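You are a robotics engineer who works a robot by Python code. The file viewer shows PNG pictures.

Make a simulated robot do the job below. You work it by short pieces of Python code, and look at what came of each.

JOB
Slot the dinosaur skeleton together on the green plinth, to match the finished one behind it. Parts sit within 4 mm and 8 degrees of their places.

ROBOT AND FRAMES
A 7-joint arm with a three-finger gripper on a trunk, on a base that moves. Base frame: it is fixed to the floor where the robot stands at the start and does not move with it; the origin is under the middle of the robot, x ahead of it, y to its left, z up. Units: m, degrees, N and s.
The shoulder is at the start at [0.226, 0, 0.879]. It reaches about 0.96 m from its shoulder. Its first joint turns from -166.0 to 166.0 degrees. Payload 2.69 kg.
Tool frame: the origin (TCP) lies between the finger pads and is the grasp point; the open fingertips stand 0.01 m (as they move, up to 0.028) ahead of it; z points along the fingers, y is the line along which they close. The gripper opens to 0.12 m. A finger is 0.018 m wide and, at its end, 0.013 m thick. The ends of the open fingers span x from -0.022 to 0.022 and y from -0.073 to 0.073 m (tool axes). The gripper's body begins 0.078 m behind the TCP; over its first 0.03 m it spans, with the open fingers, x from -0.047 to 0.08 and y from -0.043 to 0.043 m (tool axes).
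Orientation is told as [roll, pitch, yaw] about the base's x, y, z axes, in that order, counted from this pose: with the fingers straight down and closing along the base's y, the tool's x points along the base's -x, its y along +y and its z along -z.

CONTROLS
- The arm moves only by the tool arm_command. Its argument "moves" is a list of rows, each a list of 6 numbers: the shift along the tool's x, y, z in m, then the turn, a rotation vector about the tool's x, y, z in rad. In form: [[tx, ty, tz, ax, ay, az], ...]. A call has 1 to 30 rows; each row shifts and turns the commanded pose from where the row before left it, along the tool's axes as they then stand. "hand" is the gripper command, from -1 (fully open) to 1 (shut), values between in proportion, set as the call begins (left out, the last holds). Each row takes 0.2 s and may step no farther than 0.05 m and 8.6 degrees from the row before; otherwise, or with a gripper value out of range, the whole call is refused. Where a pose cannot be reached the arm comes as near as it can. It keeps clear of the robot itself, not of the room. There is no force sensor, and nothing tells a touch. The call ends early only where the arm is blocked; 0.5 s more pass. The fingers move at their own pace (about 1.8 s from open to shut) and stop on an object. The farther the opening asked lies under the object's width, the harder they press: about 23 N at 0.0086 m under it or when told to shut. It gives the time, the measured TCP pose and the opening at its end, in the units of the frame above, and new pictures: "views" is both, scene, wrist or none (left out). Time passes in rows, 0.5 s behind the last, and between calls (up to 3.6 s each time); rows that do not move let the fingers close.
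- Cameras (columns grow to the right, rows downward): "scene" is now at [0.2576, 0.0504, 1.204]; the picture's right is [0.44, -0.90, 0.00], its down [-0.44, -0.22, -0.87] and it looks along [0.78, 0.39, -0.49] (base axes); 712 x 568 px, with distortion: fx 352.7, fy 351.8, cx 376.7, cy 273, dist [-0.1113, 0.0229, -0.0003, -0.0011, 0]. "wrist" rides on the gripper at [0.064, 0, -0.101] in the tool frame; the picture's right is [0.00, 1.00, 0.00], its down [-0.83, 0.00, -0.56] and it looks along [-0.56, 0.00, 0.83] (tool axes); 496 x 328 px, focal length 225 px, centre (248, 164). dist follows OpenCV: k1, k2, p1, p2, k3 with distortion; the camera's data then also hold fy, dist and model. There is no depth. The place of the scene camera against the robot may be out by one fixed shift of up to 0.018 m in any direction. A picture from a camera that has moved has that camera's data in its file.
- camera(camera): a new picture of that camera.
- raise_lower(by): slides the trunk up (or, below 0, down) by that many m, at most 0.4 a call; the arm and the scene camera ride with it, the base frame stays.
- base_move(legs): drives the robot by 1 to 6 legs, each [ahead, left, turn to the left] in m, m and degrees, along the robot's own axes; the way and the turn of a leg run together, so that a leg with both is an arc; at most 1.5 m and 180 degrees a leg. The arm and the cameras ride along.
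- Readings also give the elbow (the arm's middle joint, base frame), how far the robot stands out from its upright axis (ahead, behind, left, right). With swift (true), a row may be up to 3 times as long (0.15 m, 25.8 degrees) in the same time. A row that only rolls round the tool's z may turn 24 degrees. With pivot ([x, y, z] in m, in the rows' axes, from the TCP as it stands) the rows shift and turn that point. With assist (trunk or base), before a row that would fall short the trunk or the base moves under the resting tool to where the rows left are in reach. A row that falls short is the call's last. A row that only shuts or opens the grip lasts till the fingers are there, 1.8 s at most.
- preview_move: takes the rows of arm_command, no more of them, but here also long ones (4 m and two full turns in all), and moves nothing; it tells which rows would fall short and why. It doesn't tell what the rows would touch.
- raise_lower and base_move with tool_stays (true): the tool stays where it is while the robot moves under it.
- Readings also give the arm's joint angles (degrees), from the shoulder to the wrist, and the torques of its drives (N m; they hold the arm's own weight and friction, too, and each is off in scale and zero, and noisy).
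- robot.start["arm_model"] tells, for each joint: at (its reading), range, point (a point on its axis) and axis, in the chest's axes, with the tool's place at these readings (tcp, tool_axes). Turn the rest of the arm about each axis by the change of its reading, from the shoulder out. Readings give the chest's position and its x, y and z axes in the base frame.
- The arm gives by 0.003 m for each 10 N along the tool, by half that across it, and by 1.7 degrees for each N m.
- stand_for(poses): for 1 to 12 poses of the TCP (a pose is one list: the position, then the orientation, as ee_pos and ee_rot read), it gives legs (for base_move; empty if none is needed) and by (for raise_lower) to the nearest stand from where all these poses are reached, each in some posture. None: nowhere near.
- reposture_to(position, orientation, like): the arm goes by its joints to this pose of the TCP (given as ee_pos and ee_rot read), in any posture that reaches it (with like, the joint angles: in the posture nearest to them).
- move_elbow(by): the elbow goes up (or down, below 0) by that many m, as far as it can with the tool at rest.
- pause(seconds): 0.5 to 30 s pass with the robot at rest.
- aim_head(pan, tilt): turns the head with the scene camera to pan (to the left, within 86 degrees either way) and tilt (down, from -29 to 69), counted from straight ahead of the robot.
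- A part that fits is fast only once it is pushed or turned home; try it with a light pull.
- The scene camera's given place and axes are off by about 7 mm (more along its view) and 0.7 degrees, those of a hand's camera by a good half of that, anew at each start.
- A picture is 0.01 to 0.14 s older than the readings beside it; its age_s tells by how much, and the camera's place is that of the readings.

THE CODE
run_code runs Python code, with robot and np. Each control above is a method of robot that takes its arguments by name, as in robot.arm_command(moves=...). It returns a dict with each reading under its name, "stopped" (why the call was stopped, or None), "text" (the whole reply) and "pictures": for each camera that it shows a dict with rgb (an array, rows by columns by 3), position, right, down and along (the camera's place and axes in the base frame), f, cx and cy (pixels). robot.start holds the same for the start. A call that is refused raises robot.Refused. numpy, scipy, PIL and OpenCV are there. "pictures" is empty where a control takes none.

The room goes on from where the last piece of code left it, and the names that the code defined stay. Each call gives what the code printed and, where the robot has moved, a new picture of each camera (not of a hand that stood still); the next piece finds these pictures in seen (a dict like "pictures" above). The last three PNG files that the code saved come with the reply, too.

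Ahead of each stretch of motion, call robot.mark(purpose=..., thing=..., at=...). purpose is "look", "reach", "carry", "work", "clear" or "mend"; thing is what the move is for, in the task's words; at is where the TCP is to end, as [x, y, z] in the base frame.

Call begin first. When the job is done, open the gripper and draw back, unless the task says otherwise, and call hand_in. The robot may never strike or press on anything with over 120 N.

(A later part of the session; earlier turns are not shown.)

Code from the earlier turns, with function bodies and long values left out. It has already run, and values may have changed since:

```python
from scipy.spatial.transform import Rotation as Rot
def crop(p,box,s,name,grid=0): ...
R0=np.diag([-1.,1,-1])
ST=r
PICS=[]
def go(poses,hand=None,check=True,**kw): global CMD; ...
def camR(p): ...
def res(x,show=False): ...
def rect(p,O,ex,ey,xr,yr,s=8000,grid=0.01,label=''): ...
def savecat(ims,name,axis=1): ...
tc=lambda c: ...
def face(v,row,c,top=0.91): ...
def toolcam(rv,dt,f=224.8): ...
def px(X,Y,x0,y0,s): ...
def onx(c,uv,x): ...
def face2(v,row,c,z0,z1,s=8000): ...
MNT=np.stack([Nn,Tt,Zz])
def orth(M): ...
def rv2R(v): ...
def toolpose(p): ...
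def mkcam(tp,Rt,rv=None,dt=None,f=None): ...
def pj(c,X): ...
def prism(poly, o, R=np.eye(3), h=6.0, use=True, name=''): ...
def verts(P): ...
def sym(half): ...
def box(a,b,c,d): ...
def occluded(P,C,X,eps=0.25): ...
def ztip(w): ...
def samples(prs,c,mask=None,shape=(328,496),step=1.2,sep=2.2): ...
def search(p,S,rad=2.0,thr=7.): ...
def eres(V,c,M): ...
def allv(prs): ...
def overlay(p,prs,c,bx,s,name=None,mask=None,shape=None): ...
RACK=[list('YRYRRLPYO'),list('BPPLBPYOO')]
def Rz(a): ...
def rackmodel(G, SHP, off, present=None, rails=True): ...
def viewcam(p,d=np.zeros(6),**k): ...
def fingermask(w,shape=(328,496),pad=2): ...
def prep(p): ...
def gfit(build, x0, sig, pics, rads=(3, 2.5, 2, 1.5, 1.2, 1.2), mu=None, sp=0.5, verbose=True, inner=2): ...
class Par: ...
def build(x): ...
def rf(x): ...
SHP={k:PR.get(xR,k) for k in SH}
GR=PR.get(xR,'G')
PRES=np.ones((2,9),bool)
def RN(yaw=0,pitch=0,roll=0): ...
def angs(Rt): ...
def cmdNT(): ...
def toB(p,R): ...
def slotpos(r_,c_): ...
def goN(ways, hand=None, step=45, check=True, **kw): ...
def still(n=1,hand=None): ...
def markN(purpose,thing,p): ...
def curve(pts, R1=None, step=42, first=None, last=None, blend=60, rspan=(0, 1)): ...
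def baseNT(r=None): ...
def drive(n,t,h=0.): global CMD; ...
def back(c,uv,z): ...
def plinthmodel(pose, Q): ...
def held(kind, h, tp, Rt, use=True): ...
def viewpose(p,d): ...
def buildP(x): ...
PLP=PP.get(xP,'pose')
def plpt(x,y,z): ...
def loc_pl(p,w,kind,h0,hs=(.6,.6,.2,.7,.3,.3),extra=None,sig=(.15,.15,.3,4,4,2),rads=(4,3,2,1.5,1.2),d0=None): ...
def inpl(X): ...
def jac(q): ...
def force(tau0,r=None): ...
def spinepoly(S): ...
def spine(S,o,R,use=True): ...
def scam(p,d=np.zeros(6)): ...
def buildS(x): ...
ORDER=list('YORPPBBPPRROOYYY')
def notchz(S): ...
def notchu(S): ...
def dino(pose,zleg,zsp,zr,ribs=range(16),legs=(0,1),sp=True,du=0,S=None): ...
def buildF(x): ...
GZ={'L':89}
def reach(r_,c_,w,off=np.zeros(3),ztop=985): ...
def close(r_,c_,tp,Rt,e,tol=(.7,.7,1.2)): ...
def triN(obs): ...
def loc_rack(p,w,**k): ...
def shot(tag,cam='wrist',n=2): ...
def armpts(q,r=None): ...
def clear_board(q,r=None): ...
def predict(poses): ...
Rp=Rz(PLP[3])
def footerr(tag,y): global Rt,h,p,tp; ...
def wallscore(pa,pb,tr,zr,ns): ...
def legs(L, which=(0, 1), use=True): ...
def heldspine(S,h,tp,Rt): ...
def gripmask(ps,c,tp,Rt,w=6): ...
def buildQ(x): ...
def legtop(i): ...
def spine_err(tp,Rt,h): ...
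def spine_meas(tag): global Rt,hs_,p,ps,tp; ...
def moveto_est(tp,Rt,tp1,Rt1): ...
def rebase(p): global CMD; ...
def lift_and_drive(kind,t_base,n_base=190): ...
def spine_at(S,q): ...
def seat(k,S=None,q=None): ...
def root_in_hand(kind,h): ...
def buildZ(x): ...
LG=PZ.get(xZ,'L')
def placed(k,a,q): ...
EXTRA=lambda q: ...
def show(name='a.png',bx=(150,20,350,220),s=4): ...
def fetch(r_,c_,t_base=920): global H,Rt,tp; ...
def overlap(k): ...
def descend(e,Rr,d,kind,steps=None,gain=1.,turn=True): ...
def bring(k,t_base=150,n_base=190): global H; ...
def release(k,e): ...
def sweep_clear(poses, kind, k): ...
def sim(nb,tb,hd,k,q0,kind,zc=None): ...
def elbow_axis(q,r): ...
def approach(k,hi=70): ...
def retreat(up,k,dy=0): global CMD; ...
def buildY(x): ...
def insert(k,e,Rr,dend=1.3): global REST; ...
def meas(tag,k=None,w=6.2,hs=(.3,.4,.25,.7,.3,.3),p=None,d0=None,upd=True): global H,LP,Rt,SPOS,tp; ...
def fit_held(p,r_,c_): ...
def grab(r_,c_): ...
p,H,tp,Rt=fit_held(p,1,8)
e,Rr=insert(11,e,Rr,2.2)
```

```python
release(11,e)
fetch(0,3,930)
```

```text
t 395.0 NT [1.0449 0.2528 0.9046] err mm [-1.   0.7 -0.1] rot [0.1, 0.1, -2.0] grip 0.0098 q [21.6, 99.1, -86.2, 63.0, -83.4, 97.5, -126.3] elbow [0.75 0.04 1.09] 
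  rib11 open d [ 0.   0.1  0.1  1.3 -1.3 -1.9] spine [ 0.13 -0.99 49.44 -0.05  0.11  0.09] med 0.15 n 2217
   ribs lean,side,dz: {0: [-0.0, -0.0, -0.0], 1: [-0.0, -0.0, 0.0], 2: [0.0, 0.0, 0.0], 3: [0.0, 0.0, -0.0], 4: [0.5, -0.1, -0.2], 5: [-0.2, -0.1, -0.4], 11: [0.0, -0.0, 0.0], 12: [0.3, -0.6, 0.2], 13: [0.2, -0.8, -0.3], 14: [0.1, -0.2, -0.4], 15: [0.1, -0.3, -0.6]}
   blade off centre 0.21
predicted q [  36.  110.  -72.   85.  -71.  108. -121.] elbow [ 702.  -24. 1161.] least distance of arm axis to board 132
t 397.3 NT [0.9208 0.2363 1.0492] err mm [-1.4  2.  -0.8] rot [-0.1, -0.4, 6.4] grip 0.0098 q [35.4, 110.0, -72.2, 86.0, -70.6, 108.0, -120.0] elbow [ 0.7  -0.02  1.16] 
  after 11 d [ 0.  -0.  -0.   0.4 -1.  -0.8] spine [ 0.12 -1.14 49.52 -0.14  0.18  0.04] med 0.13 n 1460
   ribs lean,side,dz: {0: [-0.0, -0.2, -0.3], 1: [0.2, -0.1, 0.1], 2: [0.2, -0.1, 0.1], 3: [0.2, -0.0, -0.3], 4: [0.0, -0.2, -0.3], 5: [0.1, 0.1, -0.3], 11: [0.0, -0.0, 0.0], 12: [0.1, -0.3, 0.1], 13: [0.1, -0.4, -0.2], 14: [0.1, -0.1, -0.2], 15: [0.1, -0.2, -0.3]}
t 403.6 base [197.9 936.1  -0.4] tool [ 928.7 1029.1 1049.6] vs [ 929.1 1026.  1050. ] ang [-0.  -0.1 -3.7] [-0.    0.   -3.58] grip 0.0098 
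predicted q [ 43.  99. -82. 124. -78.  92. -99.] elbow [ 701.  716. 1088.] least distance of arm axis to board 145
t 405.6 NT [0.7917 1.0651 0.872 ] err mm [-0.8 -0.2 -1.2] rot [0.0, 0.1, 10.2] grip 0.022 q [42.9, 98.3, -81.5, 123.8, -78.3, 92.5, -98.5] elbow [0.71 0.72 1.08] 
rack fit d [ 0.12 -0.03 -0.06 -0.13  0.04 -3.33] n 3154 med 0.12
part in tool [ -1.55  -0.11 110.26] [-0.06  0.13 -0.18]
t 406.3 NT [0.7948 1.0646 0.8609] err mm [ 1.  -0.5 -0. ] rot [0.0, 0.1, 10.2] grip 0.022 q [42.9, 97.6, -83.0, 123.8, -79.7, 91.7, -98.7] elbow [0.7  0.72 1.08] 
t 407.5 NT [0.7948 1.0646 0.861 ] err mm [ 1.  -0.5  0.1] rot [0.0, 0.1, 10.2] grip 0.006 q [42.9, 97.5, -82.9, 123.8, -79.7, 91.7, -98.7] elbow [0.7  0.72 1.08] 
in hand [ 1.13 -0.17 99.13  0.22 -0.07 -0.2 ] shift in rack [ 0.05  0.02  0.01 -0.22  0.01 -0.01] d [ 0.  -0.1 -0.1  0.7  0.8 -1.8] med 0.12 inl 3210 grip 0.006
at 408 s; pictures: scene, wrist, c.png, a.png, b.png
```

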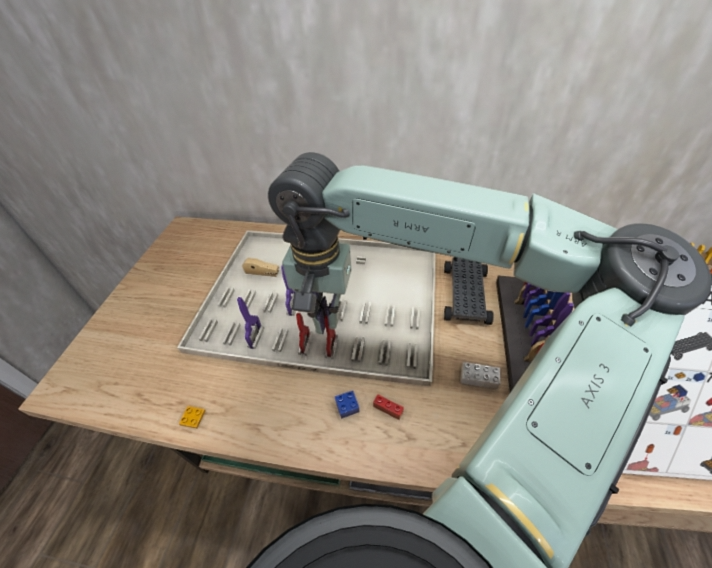

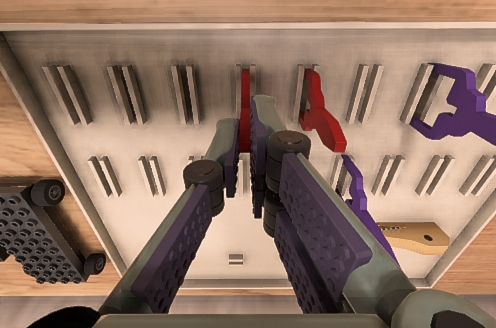

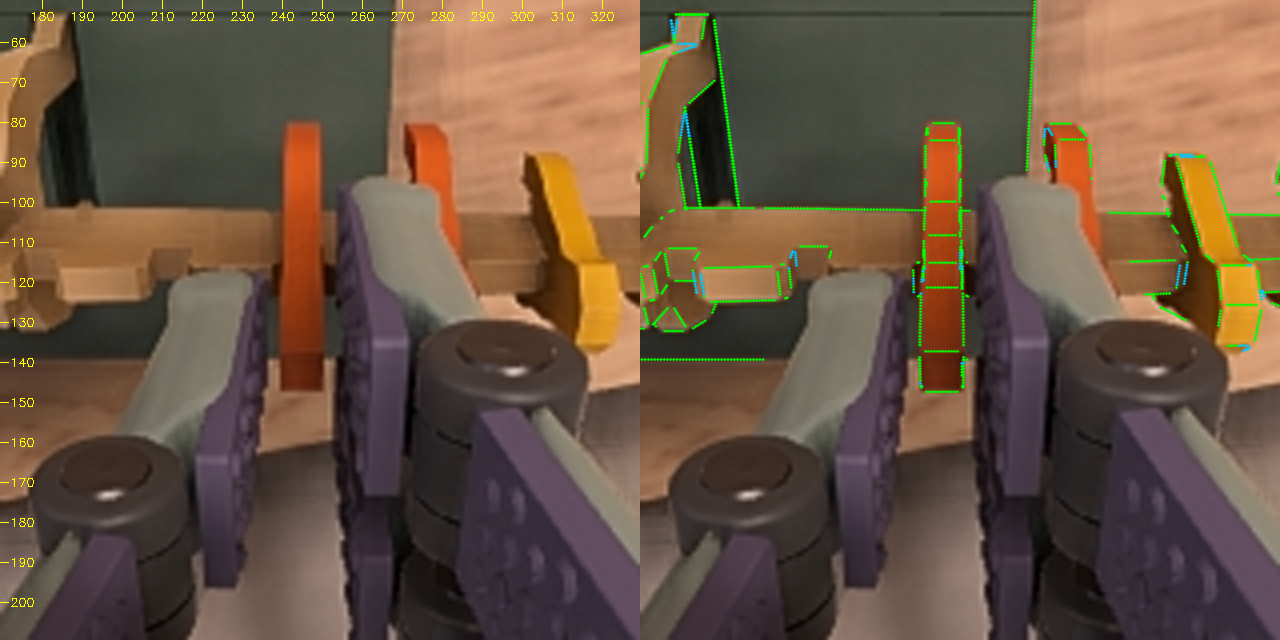

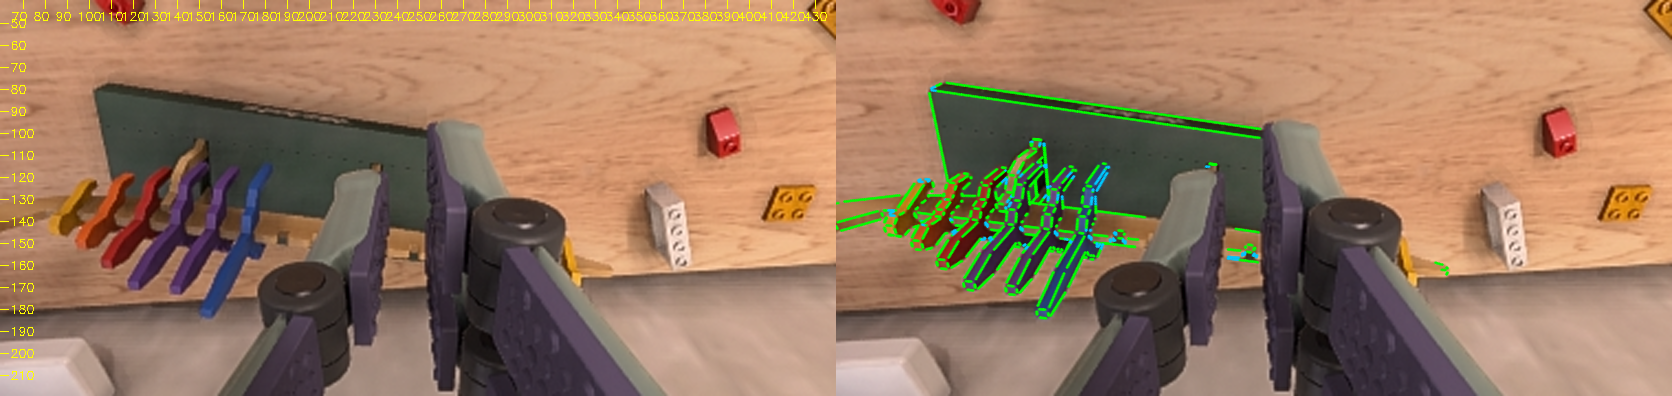

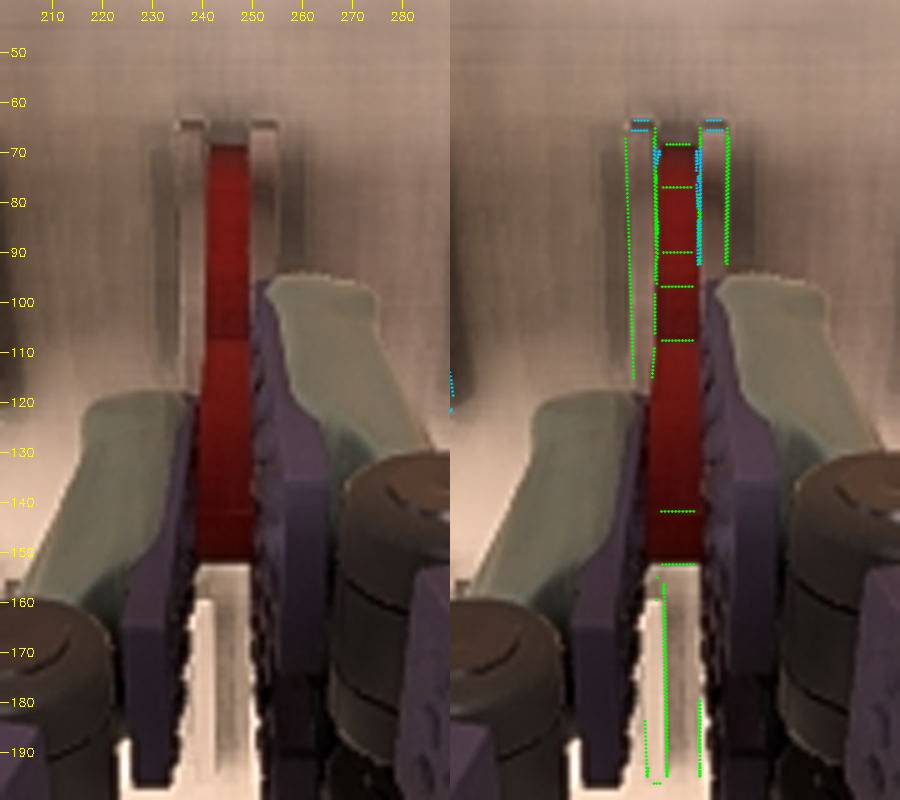

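```python
e,Rr=bring(10,140,200)
e,Rr=insert(10,e,Rr,2.0)
show()
```

```text
t 410.0 NT [0.9357 0.9789 1.0751] err mm [-2.1 -2.  -0.9] rot [0.1, 0.1, 10.2] grip 0.006 q [38.7, 109.6, -68.7, 82.2, -71.9, 112.7, -129.4] elbow [0.7  0.75 1.16] 
t 416.3 base [187.3 149.2  -1.2] tool [ 927.1  184.6 1073.9] vs [ 929.5  184.5 1076. ] ang [-0.1  0.1 -1.4] [ 0.    0.   -0.83] grip 0.006 
  carry d [ 0.   0.   0.   0.6  0.4 -0.4] spine [-0.04 -0.93 49.54 -0.05  0.06  0.07] med 0.14 n 1359
   ribs lean,side,dz: {11: [0.0, -0.0, 0.0], 12: [0.3, -0.2, 0.1]}
   root-seat [-103.04  -69.68  161.95] lean [ 0.21 -0.19 11.62] hand [ 1.13  0.17 99.11 -0.13 -0.08 -0.23]
sweep clearance 16.0
predicted q [  24.   98.  -84.   65.  -85.   99. -127.] elbow [ 748.   27. 1086.] least distance of arm axis to board 142
t 418.2 NT [1.0428 0.229  0.941 ] err mm [ 1.5 -0.3  0.3] rot [-0.2, 0.2, -2.2] grip 0.006 q [22.6, 102.8, -85.9, 61.2, -80.6, 100.0, -128.8] elbow [0.75 0.04 1.11] 
overlap with neighbour 3.6 board 153
  rib10 over d [-0.   0.1  0.   1.  -0.9 -0.1] spine [ 0.07 -0.91 49.72 -0.19 -0.08 -0.  ] med 0.13 n 3120
   ribs lean,side,dz: {11: [-0.2, 0.4, -0.1], 12: [0.1, 0.2, -0.2]}
   root-seat [ 1.38 -0.66 28.12] lean [0.16 0.35 0.12] hand [ 1.14  0.29 99.1  -0.22 -0.05 -0.24]
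t 419.0 NT [1.0425 0.2313 0.9283] err mm [ 1.9  1.3 -0.8] rot [-0.2, 0.3, -2.2] grip 0.006 q [23.1, 101.8, -86.4, 62.6, -81.0, 98.9, -128.0] elbow [0.75 0.04 1.1 ] 
  rib10 mouth d [ 0.1  0.1 -0.1  1.  -0.5 -1.1] spine [ 0.06 -0.86 49.7  -0.21  0.11 -0.12] med 0.16 n 3066
   ribs lean,side,dz: {11: [-0.1, 0.1, 0.1], 12: [0.2, -0.2, -0.1]}
   root-seat [-0.3   0.27 14.78] lean [0.2  0.24 0.13] hand [ 1.18  0.31 99.09 -0.26 -0.07 -0.26]
t 420.1 NT [1.0411 0.2306 0.9171] err mm [0.3 0.9 0.8] rot [-0.2, 0.3, -2.2] grip 0.006 q [23.6, 101.0, -86.8, 63.8, -81.5, 98.0, -127.6] elbow [0.74 0.03 1.1 ] 
  rib10 in d [ 0.1  0.2 -0.1  0.9  0.2 -1.7] spine [ 0.21 -1.29 49.85 -0.13 -0.08  0.41] med 0.18 n 2995
   ribs lean,side,dz: {11: [0.0, 0.2, 0.0], 12: [0.2, -0.1, 0.2]}
   root-seat [-0.06  0.07  3.64] lean [ 0.21  0.44 -0.36] hand [ 1.19  0.38 99.08 -0.29 -0.05 -0.29]
   force [0.4 0.1 0.9]
at 420 s; pictures: scene, wrist, a.png
```

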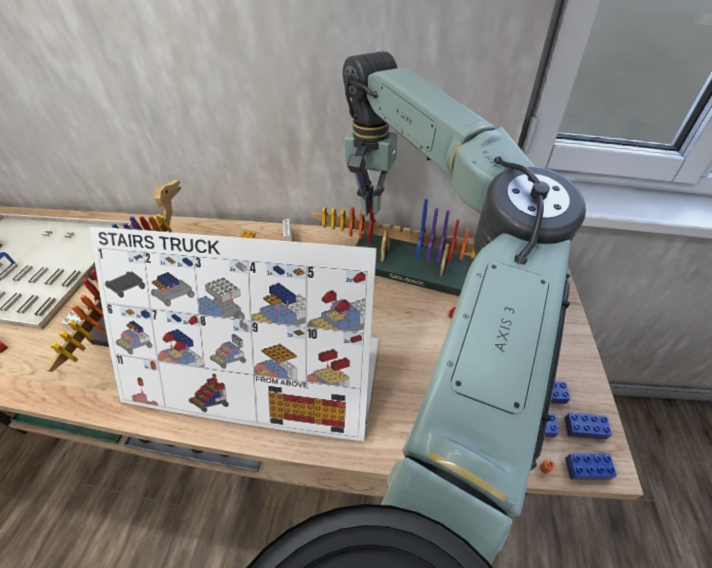

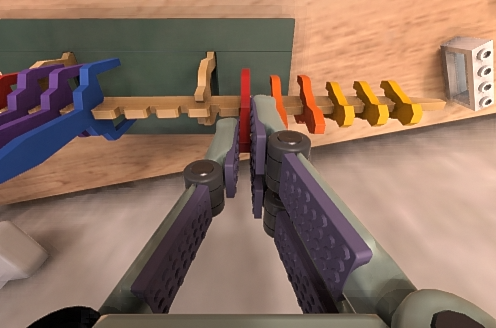

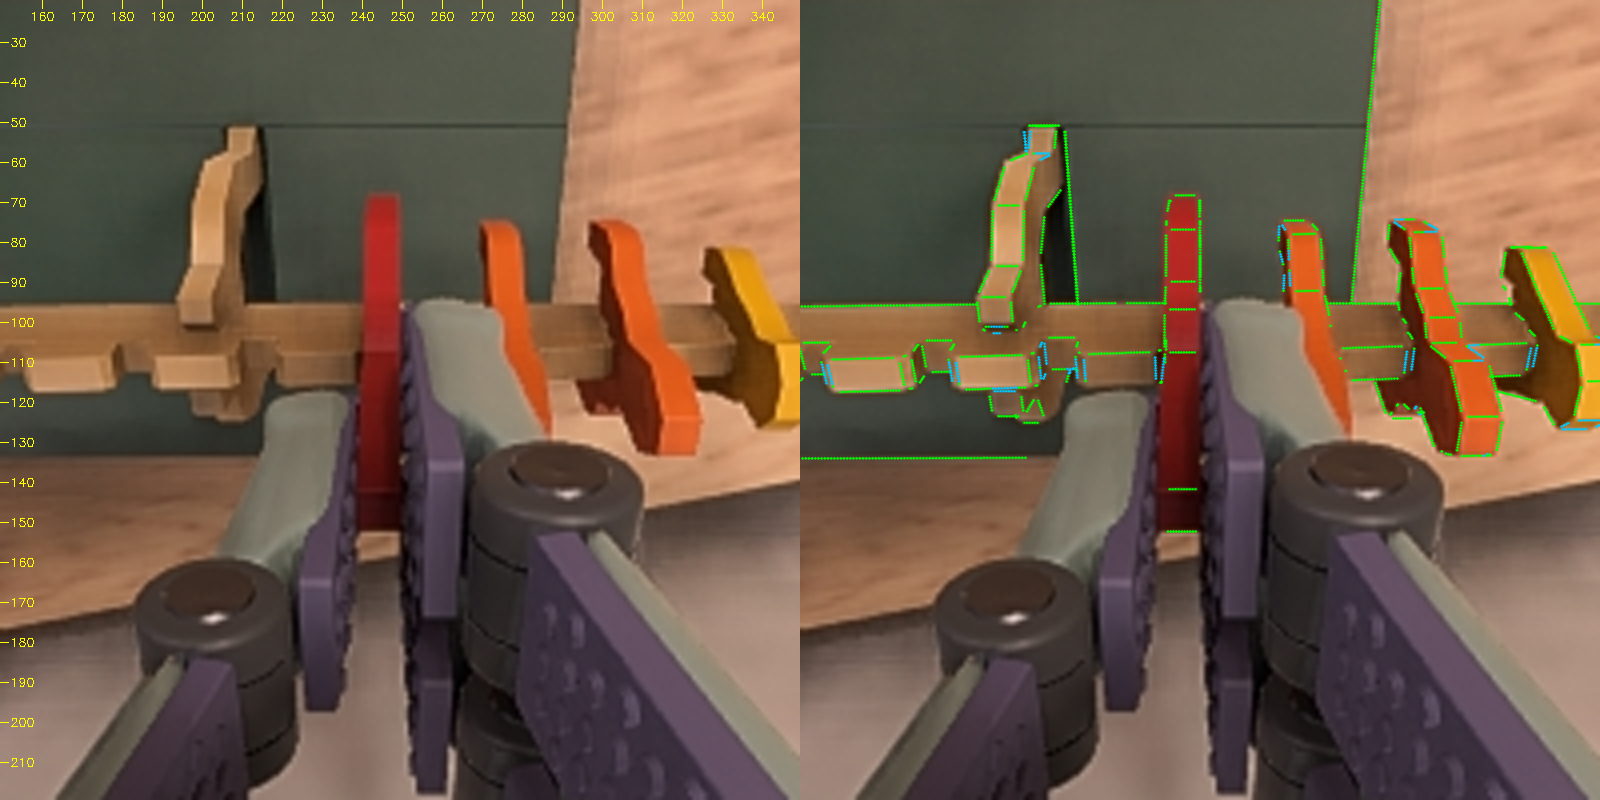

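```python
def finish(k,e,dend=1.5):
    cp,cR=cmdNT();tau0=ST['joint torques']
    go([toB(cp-Rp@[e[0]*.5,e[1]*.5,e[2]-dend],cR)],check=False);e,Rr=meas('rib%d in2'%k,k);print('   force',force(tau0));return e,Rr
e,Rr=finish(10,e,1.6)
release(10,e)
fetch(0,4,945)
```

```text
t 420.6 NT [1.0401 0.2307 0.9142] err mm [-0.7  1.1 -0.1] rot [-0.1, 0.2, -2.2] grip 0.006 q [23.6, 100.8, -86.9, 63.9, -81.5, 97.8, -127.5] elbow [0.75 0.03 1.1 ] 
  rib10 in2 d [ 0.1  0.2 -0.   1.8 -0.9 -0.3] spine [ 0.44 -1.19 49.99 -0.13  0.08  0.55] med 0.16 n 3042
   ribs lean,side,dz: {11: [0.2, -0.1, 0.2], 12: [0.2, 0.0, 0.3]}
   root-seat [-0.04  0.09  1.52] lean [ 0.16  0.36 -0.33] hand [ 1.2   0.35 99.07 -0.27 -0.04 -0.31]
   force [-0.1 -0.3  0.2]
t 421.3 NT [1.0401 0.2307 0.9141] err mm [-0.7  1.1 -0.2] rot [-0.2, 0.2, -2.2] grip 0.01 q [23.7, 100.8, -86.9, 63.9, -81.6, 97.8, -127.5] elbow [0.75 0.03 1.1 ] 
  rib10 open d [ 0.1  0.2 -0.   1.8 -0.9 -0.2] spine [ 0.54 -1.02 49.9  -0.15  0.16  0.48] med 0.16 n 3132
   ribs lean,side,dz: {0: [-0.0, -0.0, -0.0], 1: [-0.0, 0.0, 0.0], 2: [-0.4, -0.2, 1.0], 3: [0.1, -0.3, -0.0], 4: [-0.0, -0.2, -0.2], 5: [-0.4, -0.1, -0.3], 10: [0.2, 0.0, 0.3], 11: [-0.0, 0.1, 0.1], 12: [0.2, -0.1, 0.2], 13: [0.3, -0.1, -0.4], 14: [0.2, 0.0, -0.5], 15: [0.1, -0.1, -0.5]}
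   blade off centre 0.18
predicted q [  36.  111.  -73.   85.  -70.  107. -122.] elbow [ 696.  -27. 1167.] least distance of arm axis to board 148
t 423.8 NT [0.9239 0.2302 1.0486] err mm [ 1.5  0.8 -1.4] rot [0.1, -0.2, 6.4] grip 0.01 q [35.8, 110.9, -73.5, 85.2, -69.7, 107.0, -121.8] elbow [ 0.7  -0.03  1.17] 
  after 10 d [ 0.  -0.   0.1  0.7  1.2  0. ] spine [ 0.16 -0.75 49.68 -0.16  0.28  0.43] med 0.14 n 1488
   ribs lean,side,dz: {0: [-0.1, 0.0, -0.3], 1: [0.2, -0.0, -0.1], 2: [-0.1, -0.1, 0.4], 3: [-0.0, -0.2, -0.3], 4: [-0.1, -0.4, -0.3], 5: [-0.1, -0.1, -0.1], 10: [0.0, 0.2, 0.3], 11: [-0.0, 0.0, 0.0], 12: [0.1, -0.1, 0.1], 13: [0.1, -0.0, -0.2], 14: [0.1, 0.0, -0.2], 15: [0.0, -0.1, -0.3]}
t 430.4 base [189.6 962.4   0.3] tool [ 924.8 1060.2 1047.6] vs [ 923.3 1061.5 1050. ] ang [ 0.   0.1 -2.5] [-0.    0.   -2.34] grip 0.01 
predicted q [ 41. 101. -83. 121. -77.  90. -98.] elbow [ 706.  763. 1101.] least distance of arm axis to board 186
t 432.4 NT [0.7929 1.1149 0.8726] err mm [ 0.4  0.4 -0.6] rot [-0.1, 0.2, 10.1] grip 0.0221 q [40.3, 100.4, -83.0, 121.2, -77.3, 90.5, -97.7] elbow [0.71 0.76 1.1 ] 
rack fit d [ 0.09 -0.   -0.11 -0.27  0.94 -1.41] n 3816 med 0.12
part in tool [ -1.35  -0.81 110.8 ] [ 0.09  0.22 -0.27]
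t 433.2 NT [0.7942 1.115  0.8605] err mm [0.8 1.2 0.1] rot [0.0, 0.2, 10.1] grip 0.0221 q [40.3, 99.5, -84.5, 121.4, -78.8, 89.6, -97.7] elbow [0.71 0.76 1.09] 
t 434.1 NT [0.7942 1.115  0.8605] err mm [0.8 1.2 0.1] rot [0.0, 0.2, 10.1] grip 0.0061 q [40.3, 99.5, -84.5, 121.4, -78.8, 89.6, -97.7] elbow [0.71 0.76 1.09] 
in hand [-0.27 -0.65 98.36  0.59  0.12 -0.29] shift in rack [ 0.14 -0.01  0.   -0.42  0.31 -0.02] d [ 0.   0.  -0.   0.3  0.3 -1.3] med 0.13 inl 3857 grip 0.0061
at 434 s; pictures: scene, wrist, c.png, a.png, b.png
```

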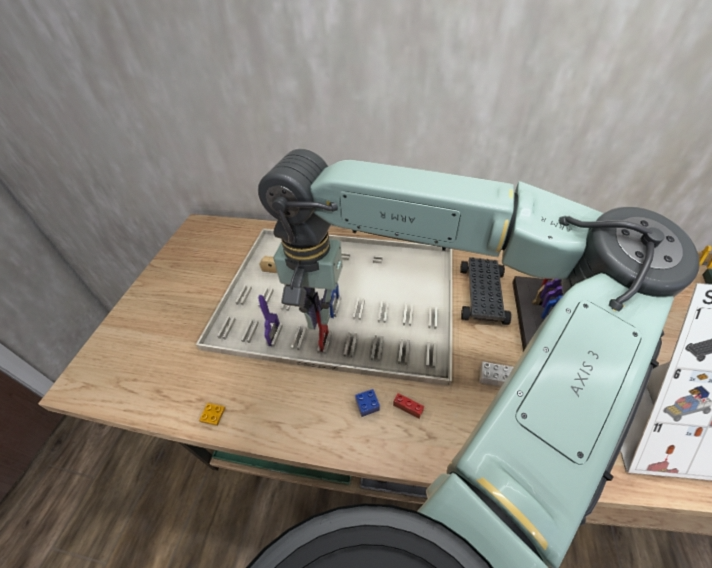

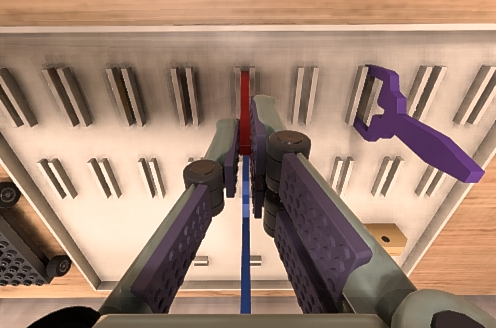

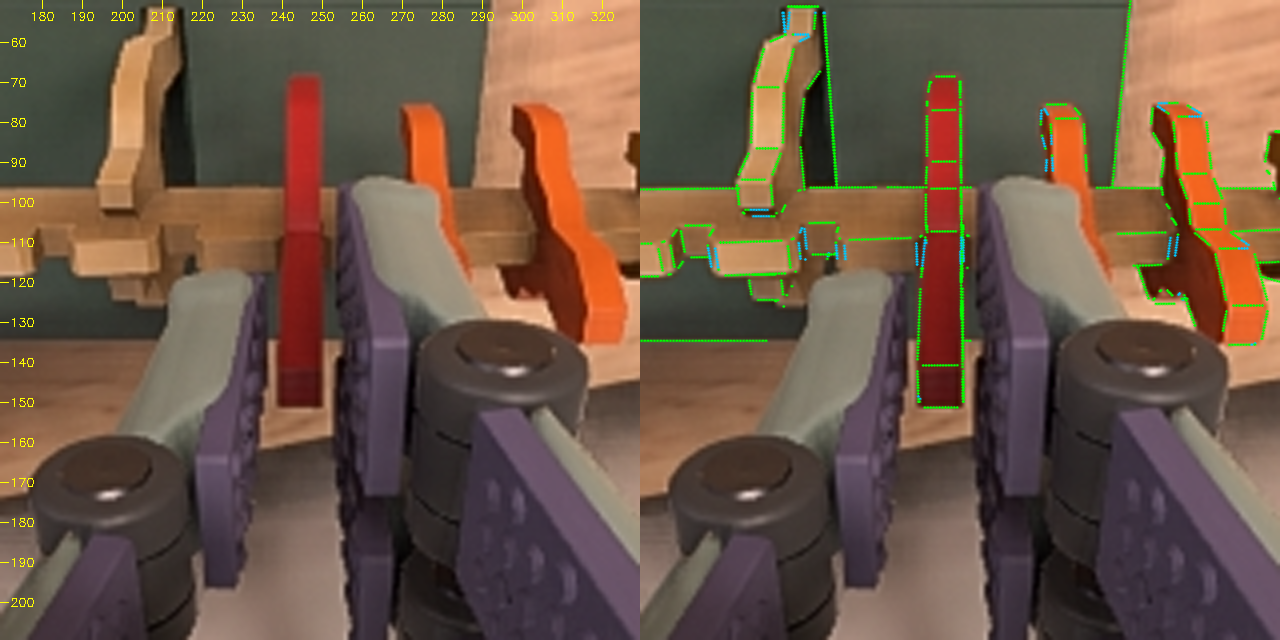

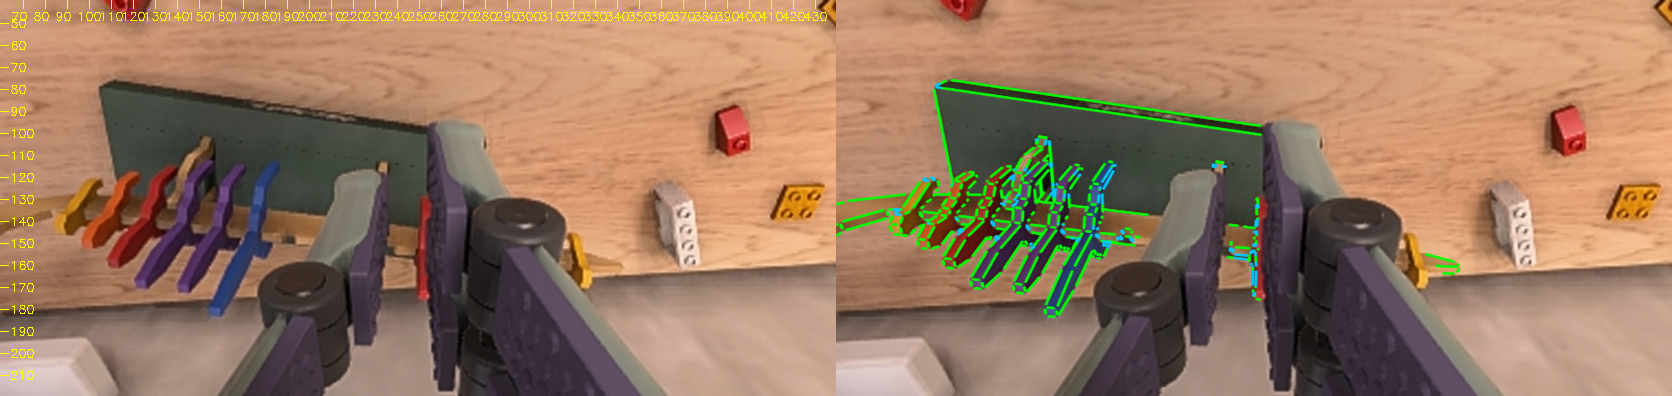

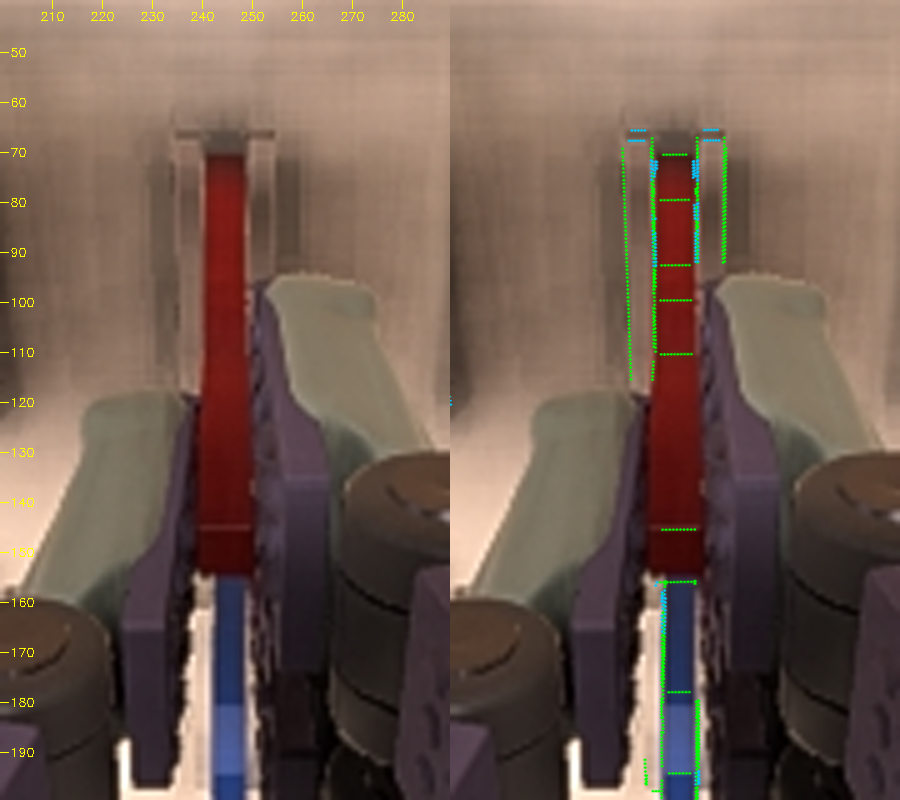

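```python
e,Rr=bring(9,145,195)
e,Rr=insert(9,e,Rr,1.5)
show()
```

```text
t 436.6 NT [0.9317 1.0086 1.0757] err mm [ 2.1  1.1 -0.3] rot [0.0, 0.3, 10.2] grip 0.0061 q [39.6, 111.0, -70.2, 81.4, -70.4, 111.6, -130.1] elbow [0.69 0.78 1.17] 
t 443.2 base [194.9 136.2   0.3] tool [ 940.   186.5 1075.3] vs [ 938.5  183.4 1076. ] ang [ 0.1  0.2 -0.3] [0.   0.   0.31] grip 0.0061 
  carry d [ 0.   0.   0.  -0.2  0.8  0.4] spine [ 0.16 -0.89 49.58 -0.17  0.11  0.42] med 0.14 n 1470
   ribs lean,side,dz: {10: [0.0, 0.1, 0.1], 11: [0.0, 0.0, 0.0]}
   root-seat [-89.31 -42.23 163.72] lean [-0.11  0.02 12.36] hand [-0.19 -0.49 98.4   0.38 -0.05 -0.3 ]
sweep clearance 5.8
Traceback (most recent call last):
  File "code97", line 1, in <module>
    e,Rr=bring(9,145,195)
         ~~~~~^^^^^^^^^^^
  File "code71", line 6, in bring
    return approach(k)
  File "code79", line 5, in approach
    sc=sweep_clear(poses,kind,k);print('sweep clearance',round(sc,1));assert sc>7
                                                                             ^^^^
AssertionError
at 443 s; pictures: scene, wrist
```

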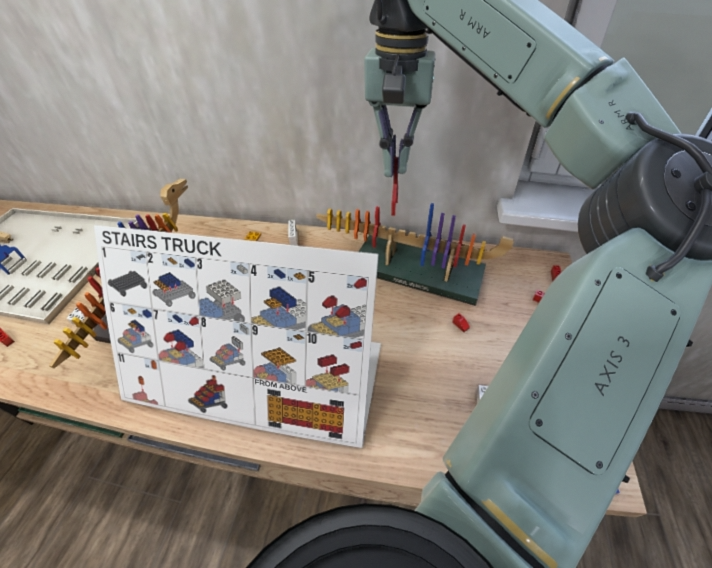

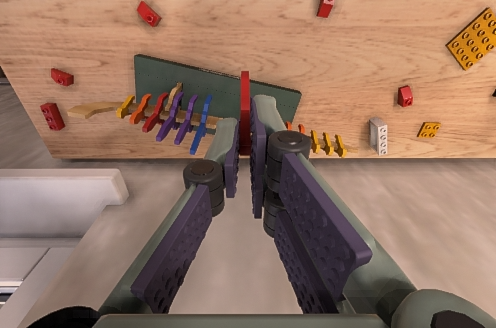

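```python
print(LG)
print((Rp.T@(seat(9)-np.array(PLP[:3]))).round(1),(Rp.T@(seat(8)-np.array(PLP[:3]))).round(1),(Rp.T@(seat(2)-np.array(PLP[:3]))).round(1),(Rp.T@(seat(3)-np.array(PLP[:3]))).round(1))
for P in legs(LG): print((Rp.T@(P['o']-np.array(PLP[:3]))).round(1))
k=9;kind='R';d1=max(28,overlap(k)+8);Rw=RN(PLP[3]);tgt=seat(k)+[0,0,d1]-Rw@root_in_hand(kind,H)
poses=curve([tgt+[0,0,70],tgt],Rw,last=6,blend=45,rspan=(0,.6))
for q in poses: print((MNT@q[0]*1000-tgt).round(1),round(sweep_clear([q],kind,k),1))
```

```text
[[  0.0624   0.0629 -14.311   -0.214   -0.0335]
 [  0.2018   0.0648 -14.102    0.2333  -0.0597]]
[-0.4 76.2 70.1] [-0.2 54.2 70.9] [  0.8 -78.   72.5] [  0.6 -56.   72.6]
[  0.1 -67.1 -14.3]
[  0.2  65.3 -14.1]
[-70.3 -16.6 117.8] 71.0
[-37.5  -8.8  95.5] 46.7
[-10.1  -2.4  66.6] 21.4
[-0.4 -0.1 34.3] 16.5
[ 0.   0.  11.5] 6.6
[0. 0. 0.] 5.8
at 443 s; pictures: none, as the robot has not moved
```

```python
def approach(k,hi=70,minc=7):
    kind=ORDER[k];d1=max(28,overlap(k)+8);Rw=RN(PLP[3]);tgt=seat(k)+[0,0,d1]-Rw@root_in_hand(kind,H)
    poses=curve([tgt+[0,0,min(hi,cmdNT()[0][2]-tgt[2]-5)],tgt],Rw,last=6,blend=45,rspan=(0,.6))
    sc=sweep_clear(poses,kind,k);print('sweep clearance',round(sc,1));assert sc>(4.5 if k in (8,9) else minc)
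    assert predict(poses+[(poses[-1][0]-[0,0,d1/1000],poses[-1][1])])>92
    go(poses);print('overlap with neighbour',round(overlap(k),1),'board',round(clear_board(ST['joint angles'])));return meas('rib%d over'%k,k)
e,Rr=approach(9)
e,Rr=insert(9,e,Rr,1.5)
show()
```

```text
sweep clearance 5.8
predicted q [  30.   99.  -84.   71.  -83.   98. -125.] elbow [ 749.   -6. 1092.] least distance of arm axis to board 166
t 444.8 NT [1.034  0.2097 0.9413] err mm [-1.2  1.2  0.6] rot [-0.1, -0.2, -2.0] grip 0.0061 q [29.5, 101.8, -83.1, 69.5, -81.4, 100.3, -125.6] elbow [ 0.75 -0.    1.1 ] 
overlap with neighbour 19.9 board 174
  rib9 over d [-0.1 -0.   0.   0.1 -0.2 -0.2] spine [ 0.05 -1.03 49.69 -0.21 -0.15  0.38] med 0.17 n 2825
   ribs lean,side,dz: {10: [0.2, 0.0, 0.2], 11: [0.2, 0.2, 0.2]}
   root-seat [-1.55  0.95 28.39] lean [ 0.12 -0.21  0.09] hand [-0.07 -0.08 98.4   0.07 -0.03 -0.27]
t 445.8 NT [1.0355 0.2084 0.9303] err mm [-0.5  0.9  1.5] rot [-0.1, -0.2, -2.0] grip 0.0061 q [29.7, 100.9, -83.7, 70.0, -82.0, 99.5, -125.5] elbow [ 0.74 -0.    1.1 ] 
  rib9 mouth d [-0.  -0.  -0.  -0.5 -0.9 -0.2] spine [ 0.01 -1.06 49.77 -0.24 -0.05  0.37] med 0.18 n 2872
   ribs lean,side,dz: {10: [0.3, 0.1, 0.2], 11: [0.2, -0.0, -0.0]}
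   root-seat [-0.47  0.62 17.28] lean [ 0.24 -0.3   0.09] hand [ 0.04  0.04 98.4  -0.03 -0.03 -0.27]
t 447.1 NT [1.0354 0.2074 0.913 ] err mm [-0.8  0.5 -0. ] rot [-0.1, -0.2, -2.0] grip 0.0061 q [30.1, 99.6, -84.5, 70.8, -82.8, 98.2, -125.4] elbow [ 0.75 -0.    1.09] 
  rib9 in d [-0.1  0.  -0.1  0.6 -0.   0. ] spine [ 0.22 -1.75 49.93 -0.33 -0.37 -0.04] med 0.18 n 2995
   ribs lean,side,dz: {10: [0.3, 0.0, 0.3], 11: [0.2, 0.2, -0.2]}
   root-seat [ 0.23 -0.22 -0.06] lean [0.22 0.14 0.47] hand [ 0.12 -0.07 98.38  0.04  0.05 -0.3 ]
   force [-0.5 -0.2 -0.8]
at 447 s; pictures: scene, wrist, a.png
```

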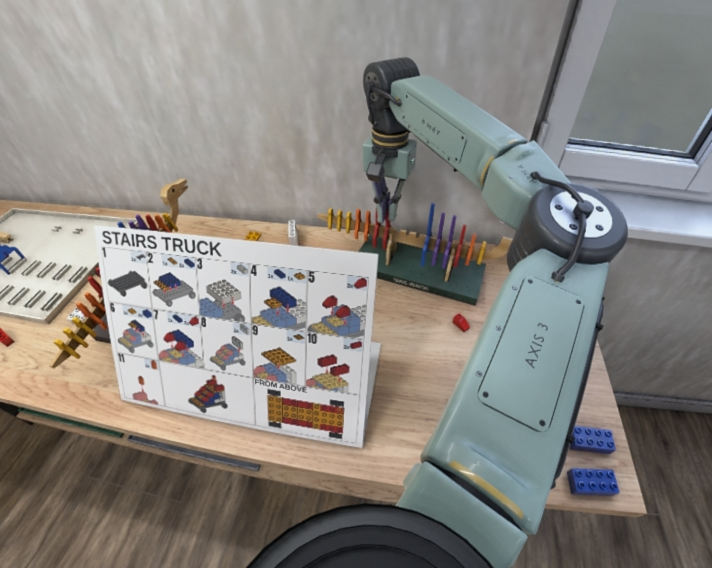

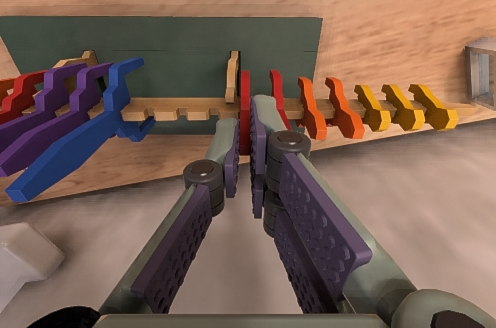

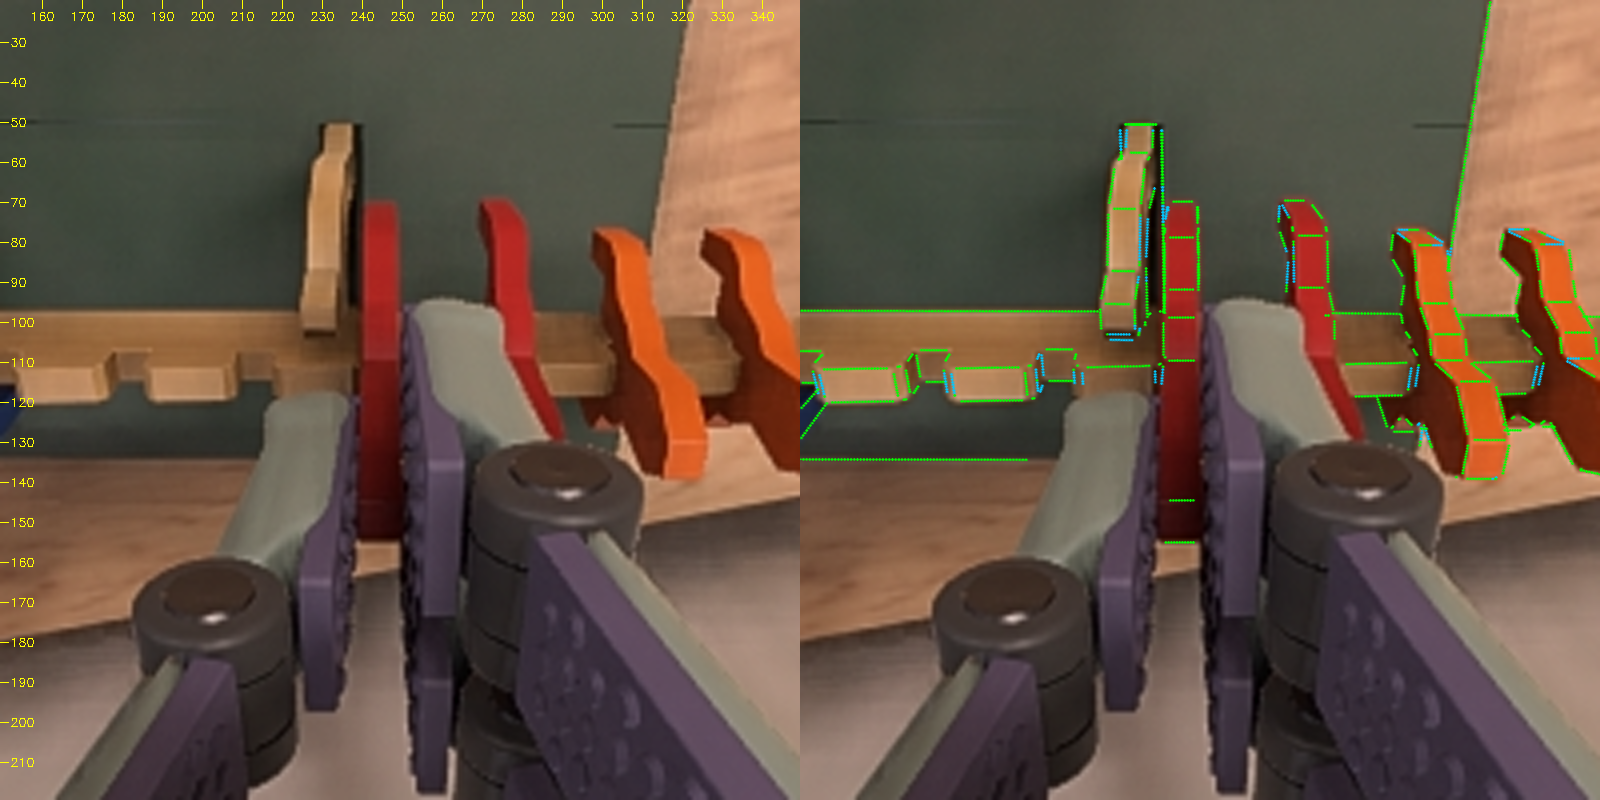

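```python
release(9,e)
fetch(0,6,950)
```

```text
t 447.7 NT [1.0355 0.2074 0.9129] err mm [-0.7  0.5 -0.1] rot [-0.1, -0.2, -2.0] grip 0.01 q [30.1, 99.6, -84.5, 70.8, -82.8, 98.2, -125.4] elbow [ 0.75 -0.    1.09] 
  rib9 open d [-0.  -0.  -0.1  0.5 -0.3  0.2] spine [ 0.11 -1.03 49.9  -0.17 -0.43 -0.  ] med 0.18 n 3011
   ribs lean,side,dz: {0: [0.1, -0.1, -0.0], 1: [-0.5, 0.3, 0.2], 2: [-0.9, -0.1, 0.3], 3: [0.0, 0.1, -0.2], 4: [-0.3, 0.0, -0.1], 5: [0.0, 0.4, -0.3], 9: [0.4, 0.5, 0.2], 10: [0.4, -0.0, 0.4], 11: [0.0, 0.2, -0.3], 12: [0.2, 0.1, -0.2], 13: [0.3, -0.1, -0.7], 14: [0.0, 0.2, -0.9], 15: [0.1, 0.2, -0.8]}
   blade off centre 0.94
predicted q [  43.  109.  -71.   88.  -71.  109. -124.] elbow [ 695.  -63. 1158.] least distance of arm axis to board 167
t 450.2 NT [0.9294 0.1825 1.051 ] err mm [-0.5  1.2  1. ] rot [-0.2, -0.3, 6.4] grip 0.01 q [42.6, 109.5, -71.0, 87.3, -70.7, 108.8, -124.2] elbow [ 0.69 -0.06  1.16] 
  after 9 d [ 0.  -0.1 -0.1 -0.  -0.3  0.1] spine [ 0.21 -0.97 49.73 -0.12  0.11  0.14] med 0.14 n 1413
   ribs lean,side,dz: {0: [-0.1, -0.0, -0.1], 1: [0.0, 0.0, -0.1], 2: [0.1, 0.1, 0.2], 3: [-0.0, -0.1, -0.4], 4: [-0.1, -0.3, -0.4], 5: [0.1, 0.2, -0.2], 9: [0.2, 0.3, 0.1], 10: [0.2, -0.0, 0.2], 11: [0.0, 0.1, -0.1], 12: [0.3, 0.0, -0.0], 13: [0.6, -0.1, -0.4], 14: [-0.2, -0.1, -0.5], 15: [0.1, -0.1, -0.6]}
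t 457.1 base [184.7 981.4   0.9] tool [ 915.8 1029.7 1051. ] vs [ 914.9 1029.7 1050. ] ang [-0.1  0.  -3.7] [ 0.   0.  -3.5] grip 0.01 
predicted q [ 28. 103. -84. 113. -76.  91. -93.] elbow [ 737.  856. 1114.] least distance of arm axis to board 241
t 459.4 NT [0.7949 1.2147 0.8897] err mm [ 2.5  1.8 -1.9] rot [0.1, 0.2, 10.3] grip 0.022 q [27.6, 102.3, -83.5, 112.1, -76.0, 91.3, -93.4] elbow [0.74 0.86 1.11] 
rack fit d [ 0.06 -0.1  -0.06  0.37  0.6  -0.32] n 2766 med 0.15
part in tool [  2.    -2.36 128.93] [ 0.18  0.09 -0.05]
t 460.3 NT [0.7937 1.2121 0.879 ] err mm [ 3.5  1.1 -0.2] rot [0.1, 0.2, 10.3] grip 0.022 q [28.0, 101.5, -84.5, 113.2, -77.1, 90.4, -93.0] elbow [0.74 0.85 1.1 ] 
t 461.2 NT [0.7936 1.2122 0.8789] err mm [ 3.4  1.2 -0.3] rot [0.1, 0.2, 10.3] grip 0.006 q [28.0, 101.5, -84.5, 113.2, -77.1, 90.3, -93.0] elbow [0.74 0.85 1.1 ] 
in hand [  0.14   0.21 116.89  -0.22  -0.09   0.09] shift in rack [-0.14  0.37  0.03  0.39  0.02 -0.16] d [ 0.  -0.   0.  -0.9  1.2 -0.8] med 0.12 inl 2818 grip 0.006
at 461 s; pictures: scene, wrist, c.png, a.png, b.png
```

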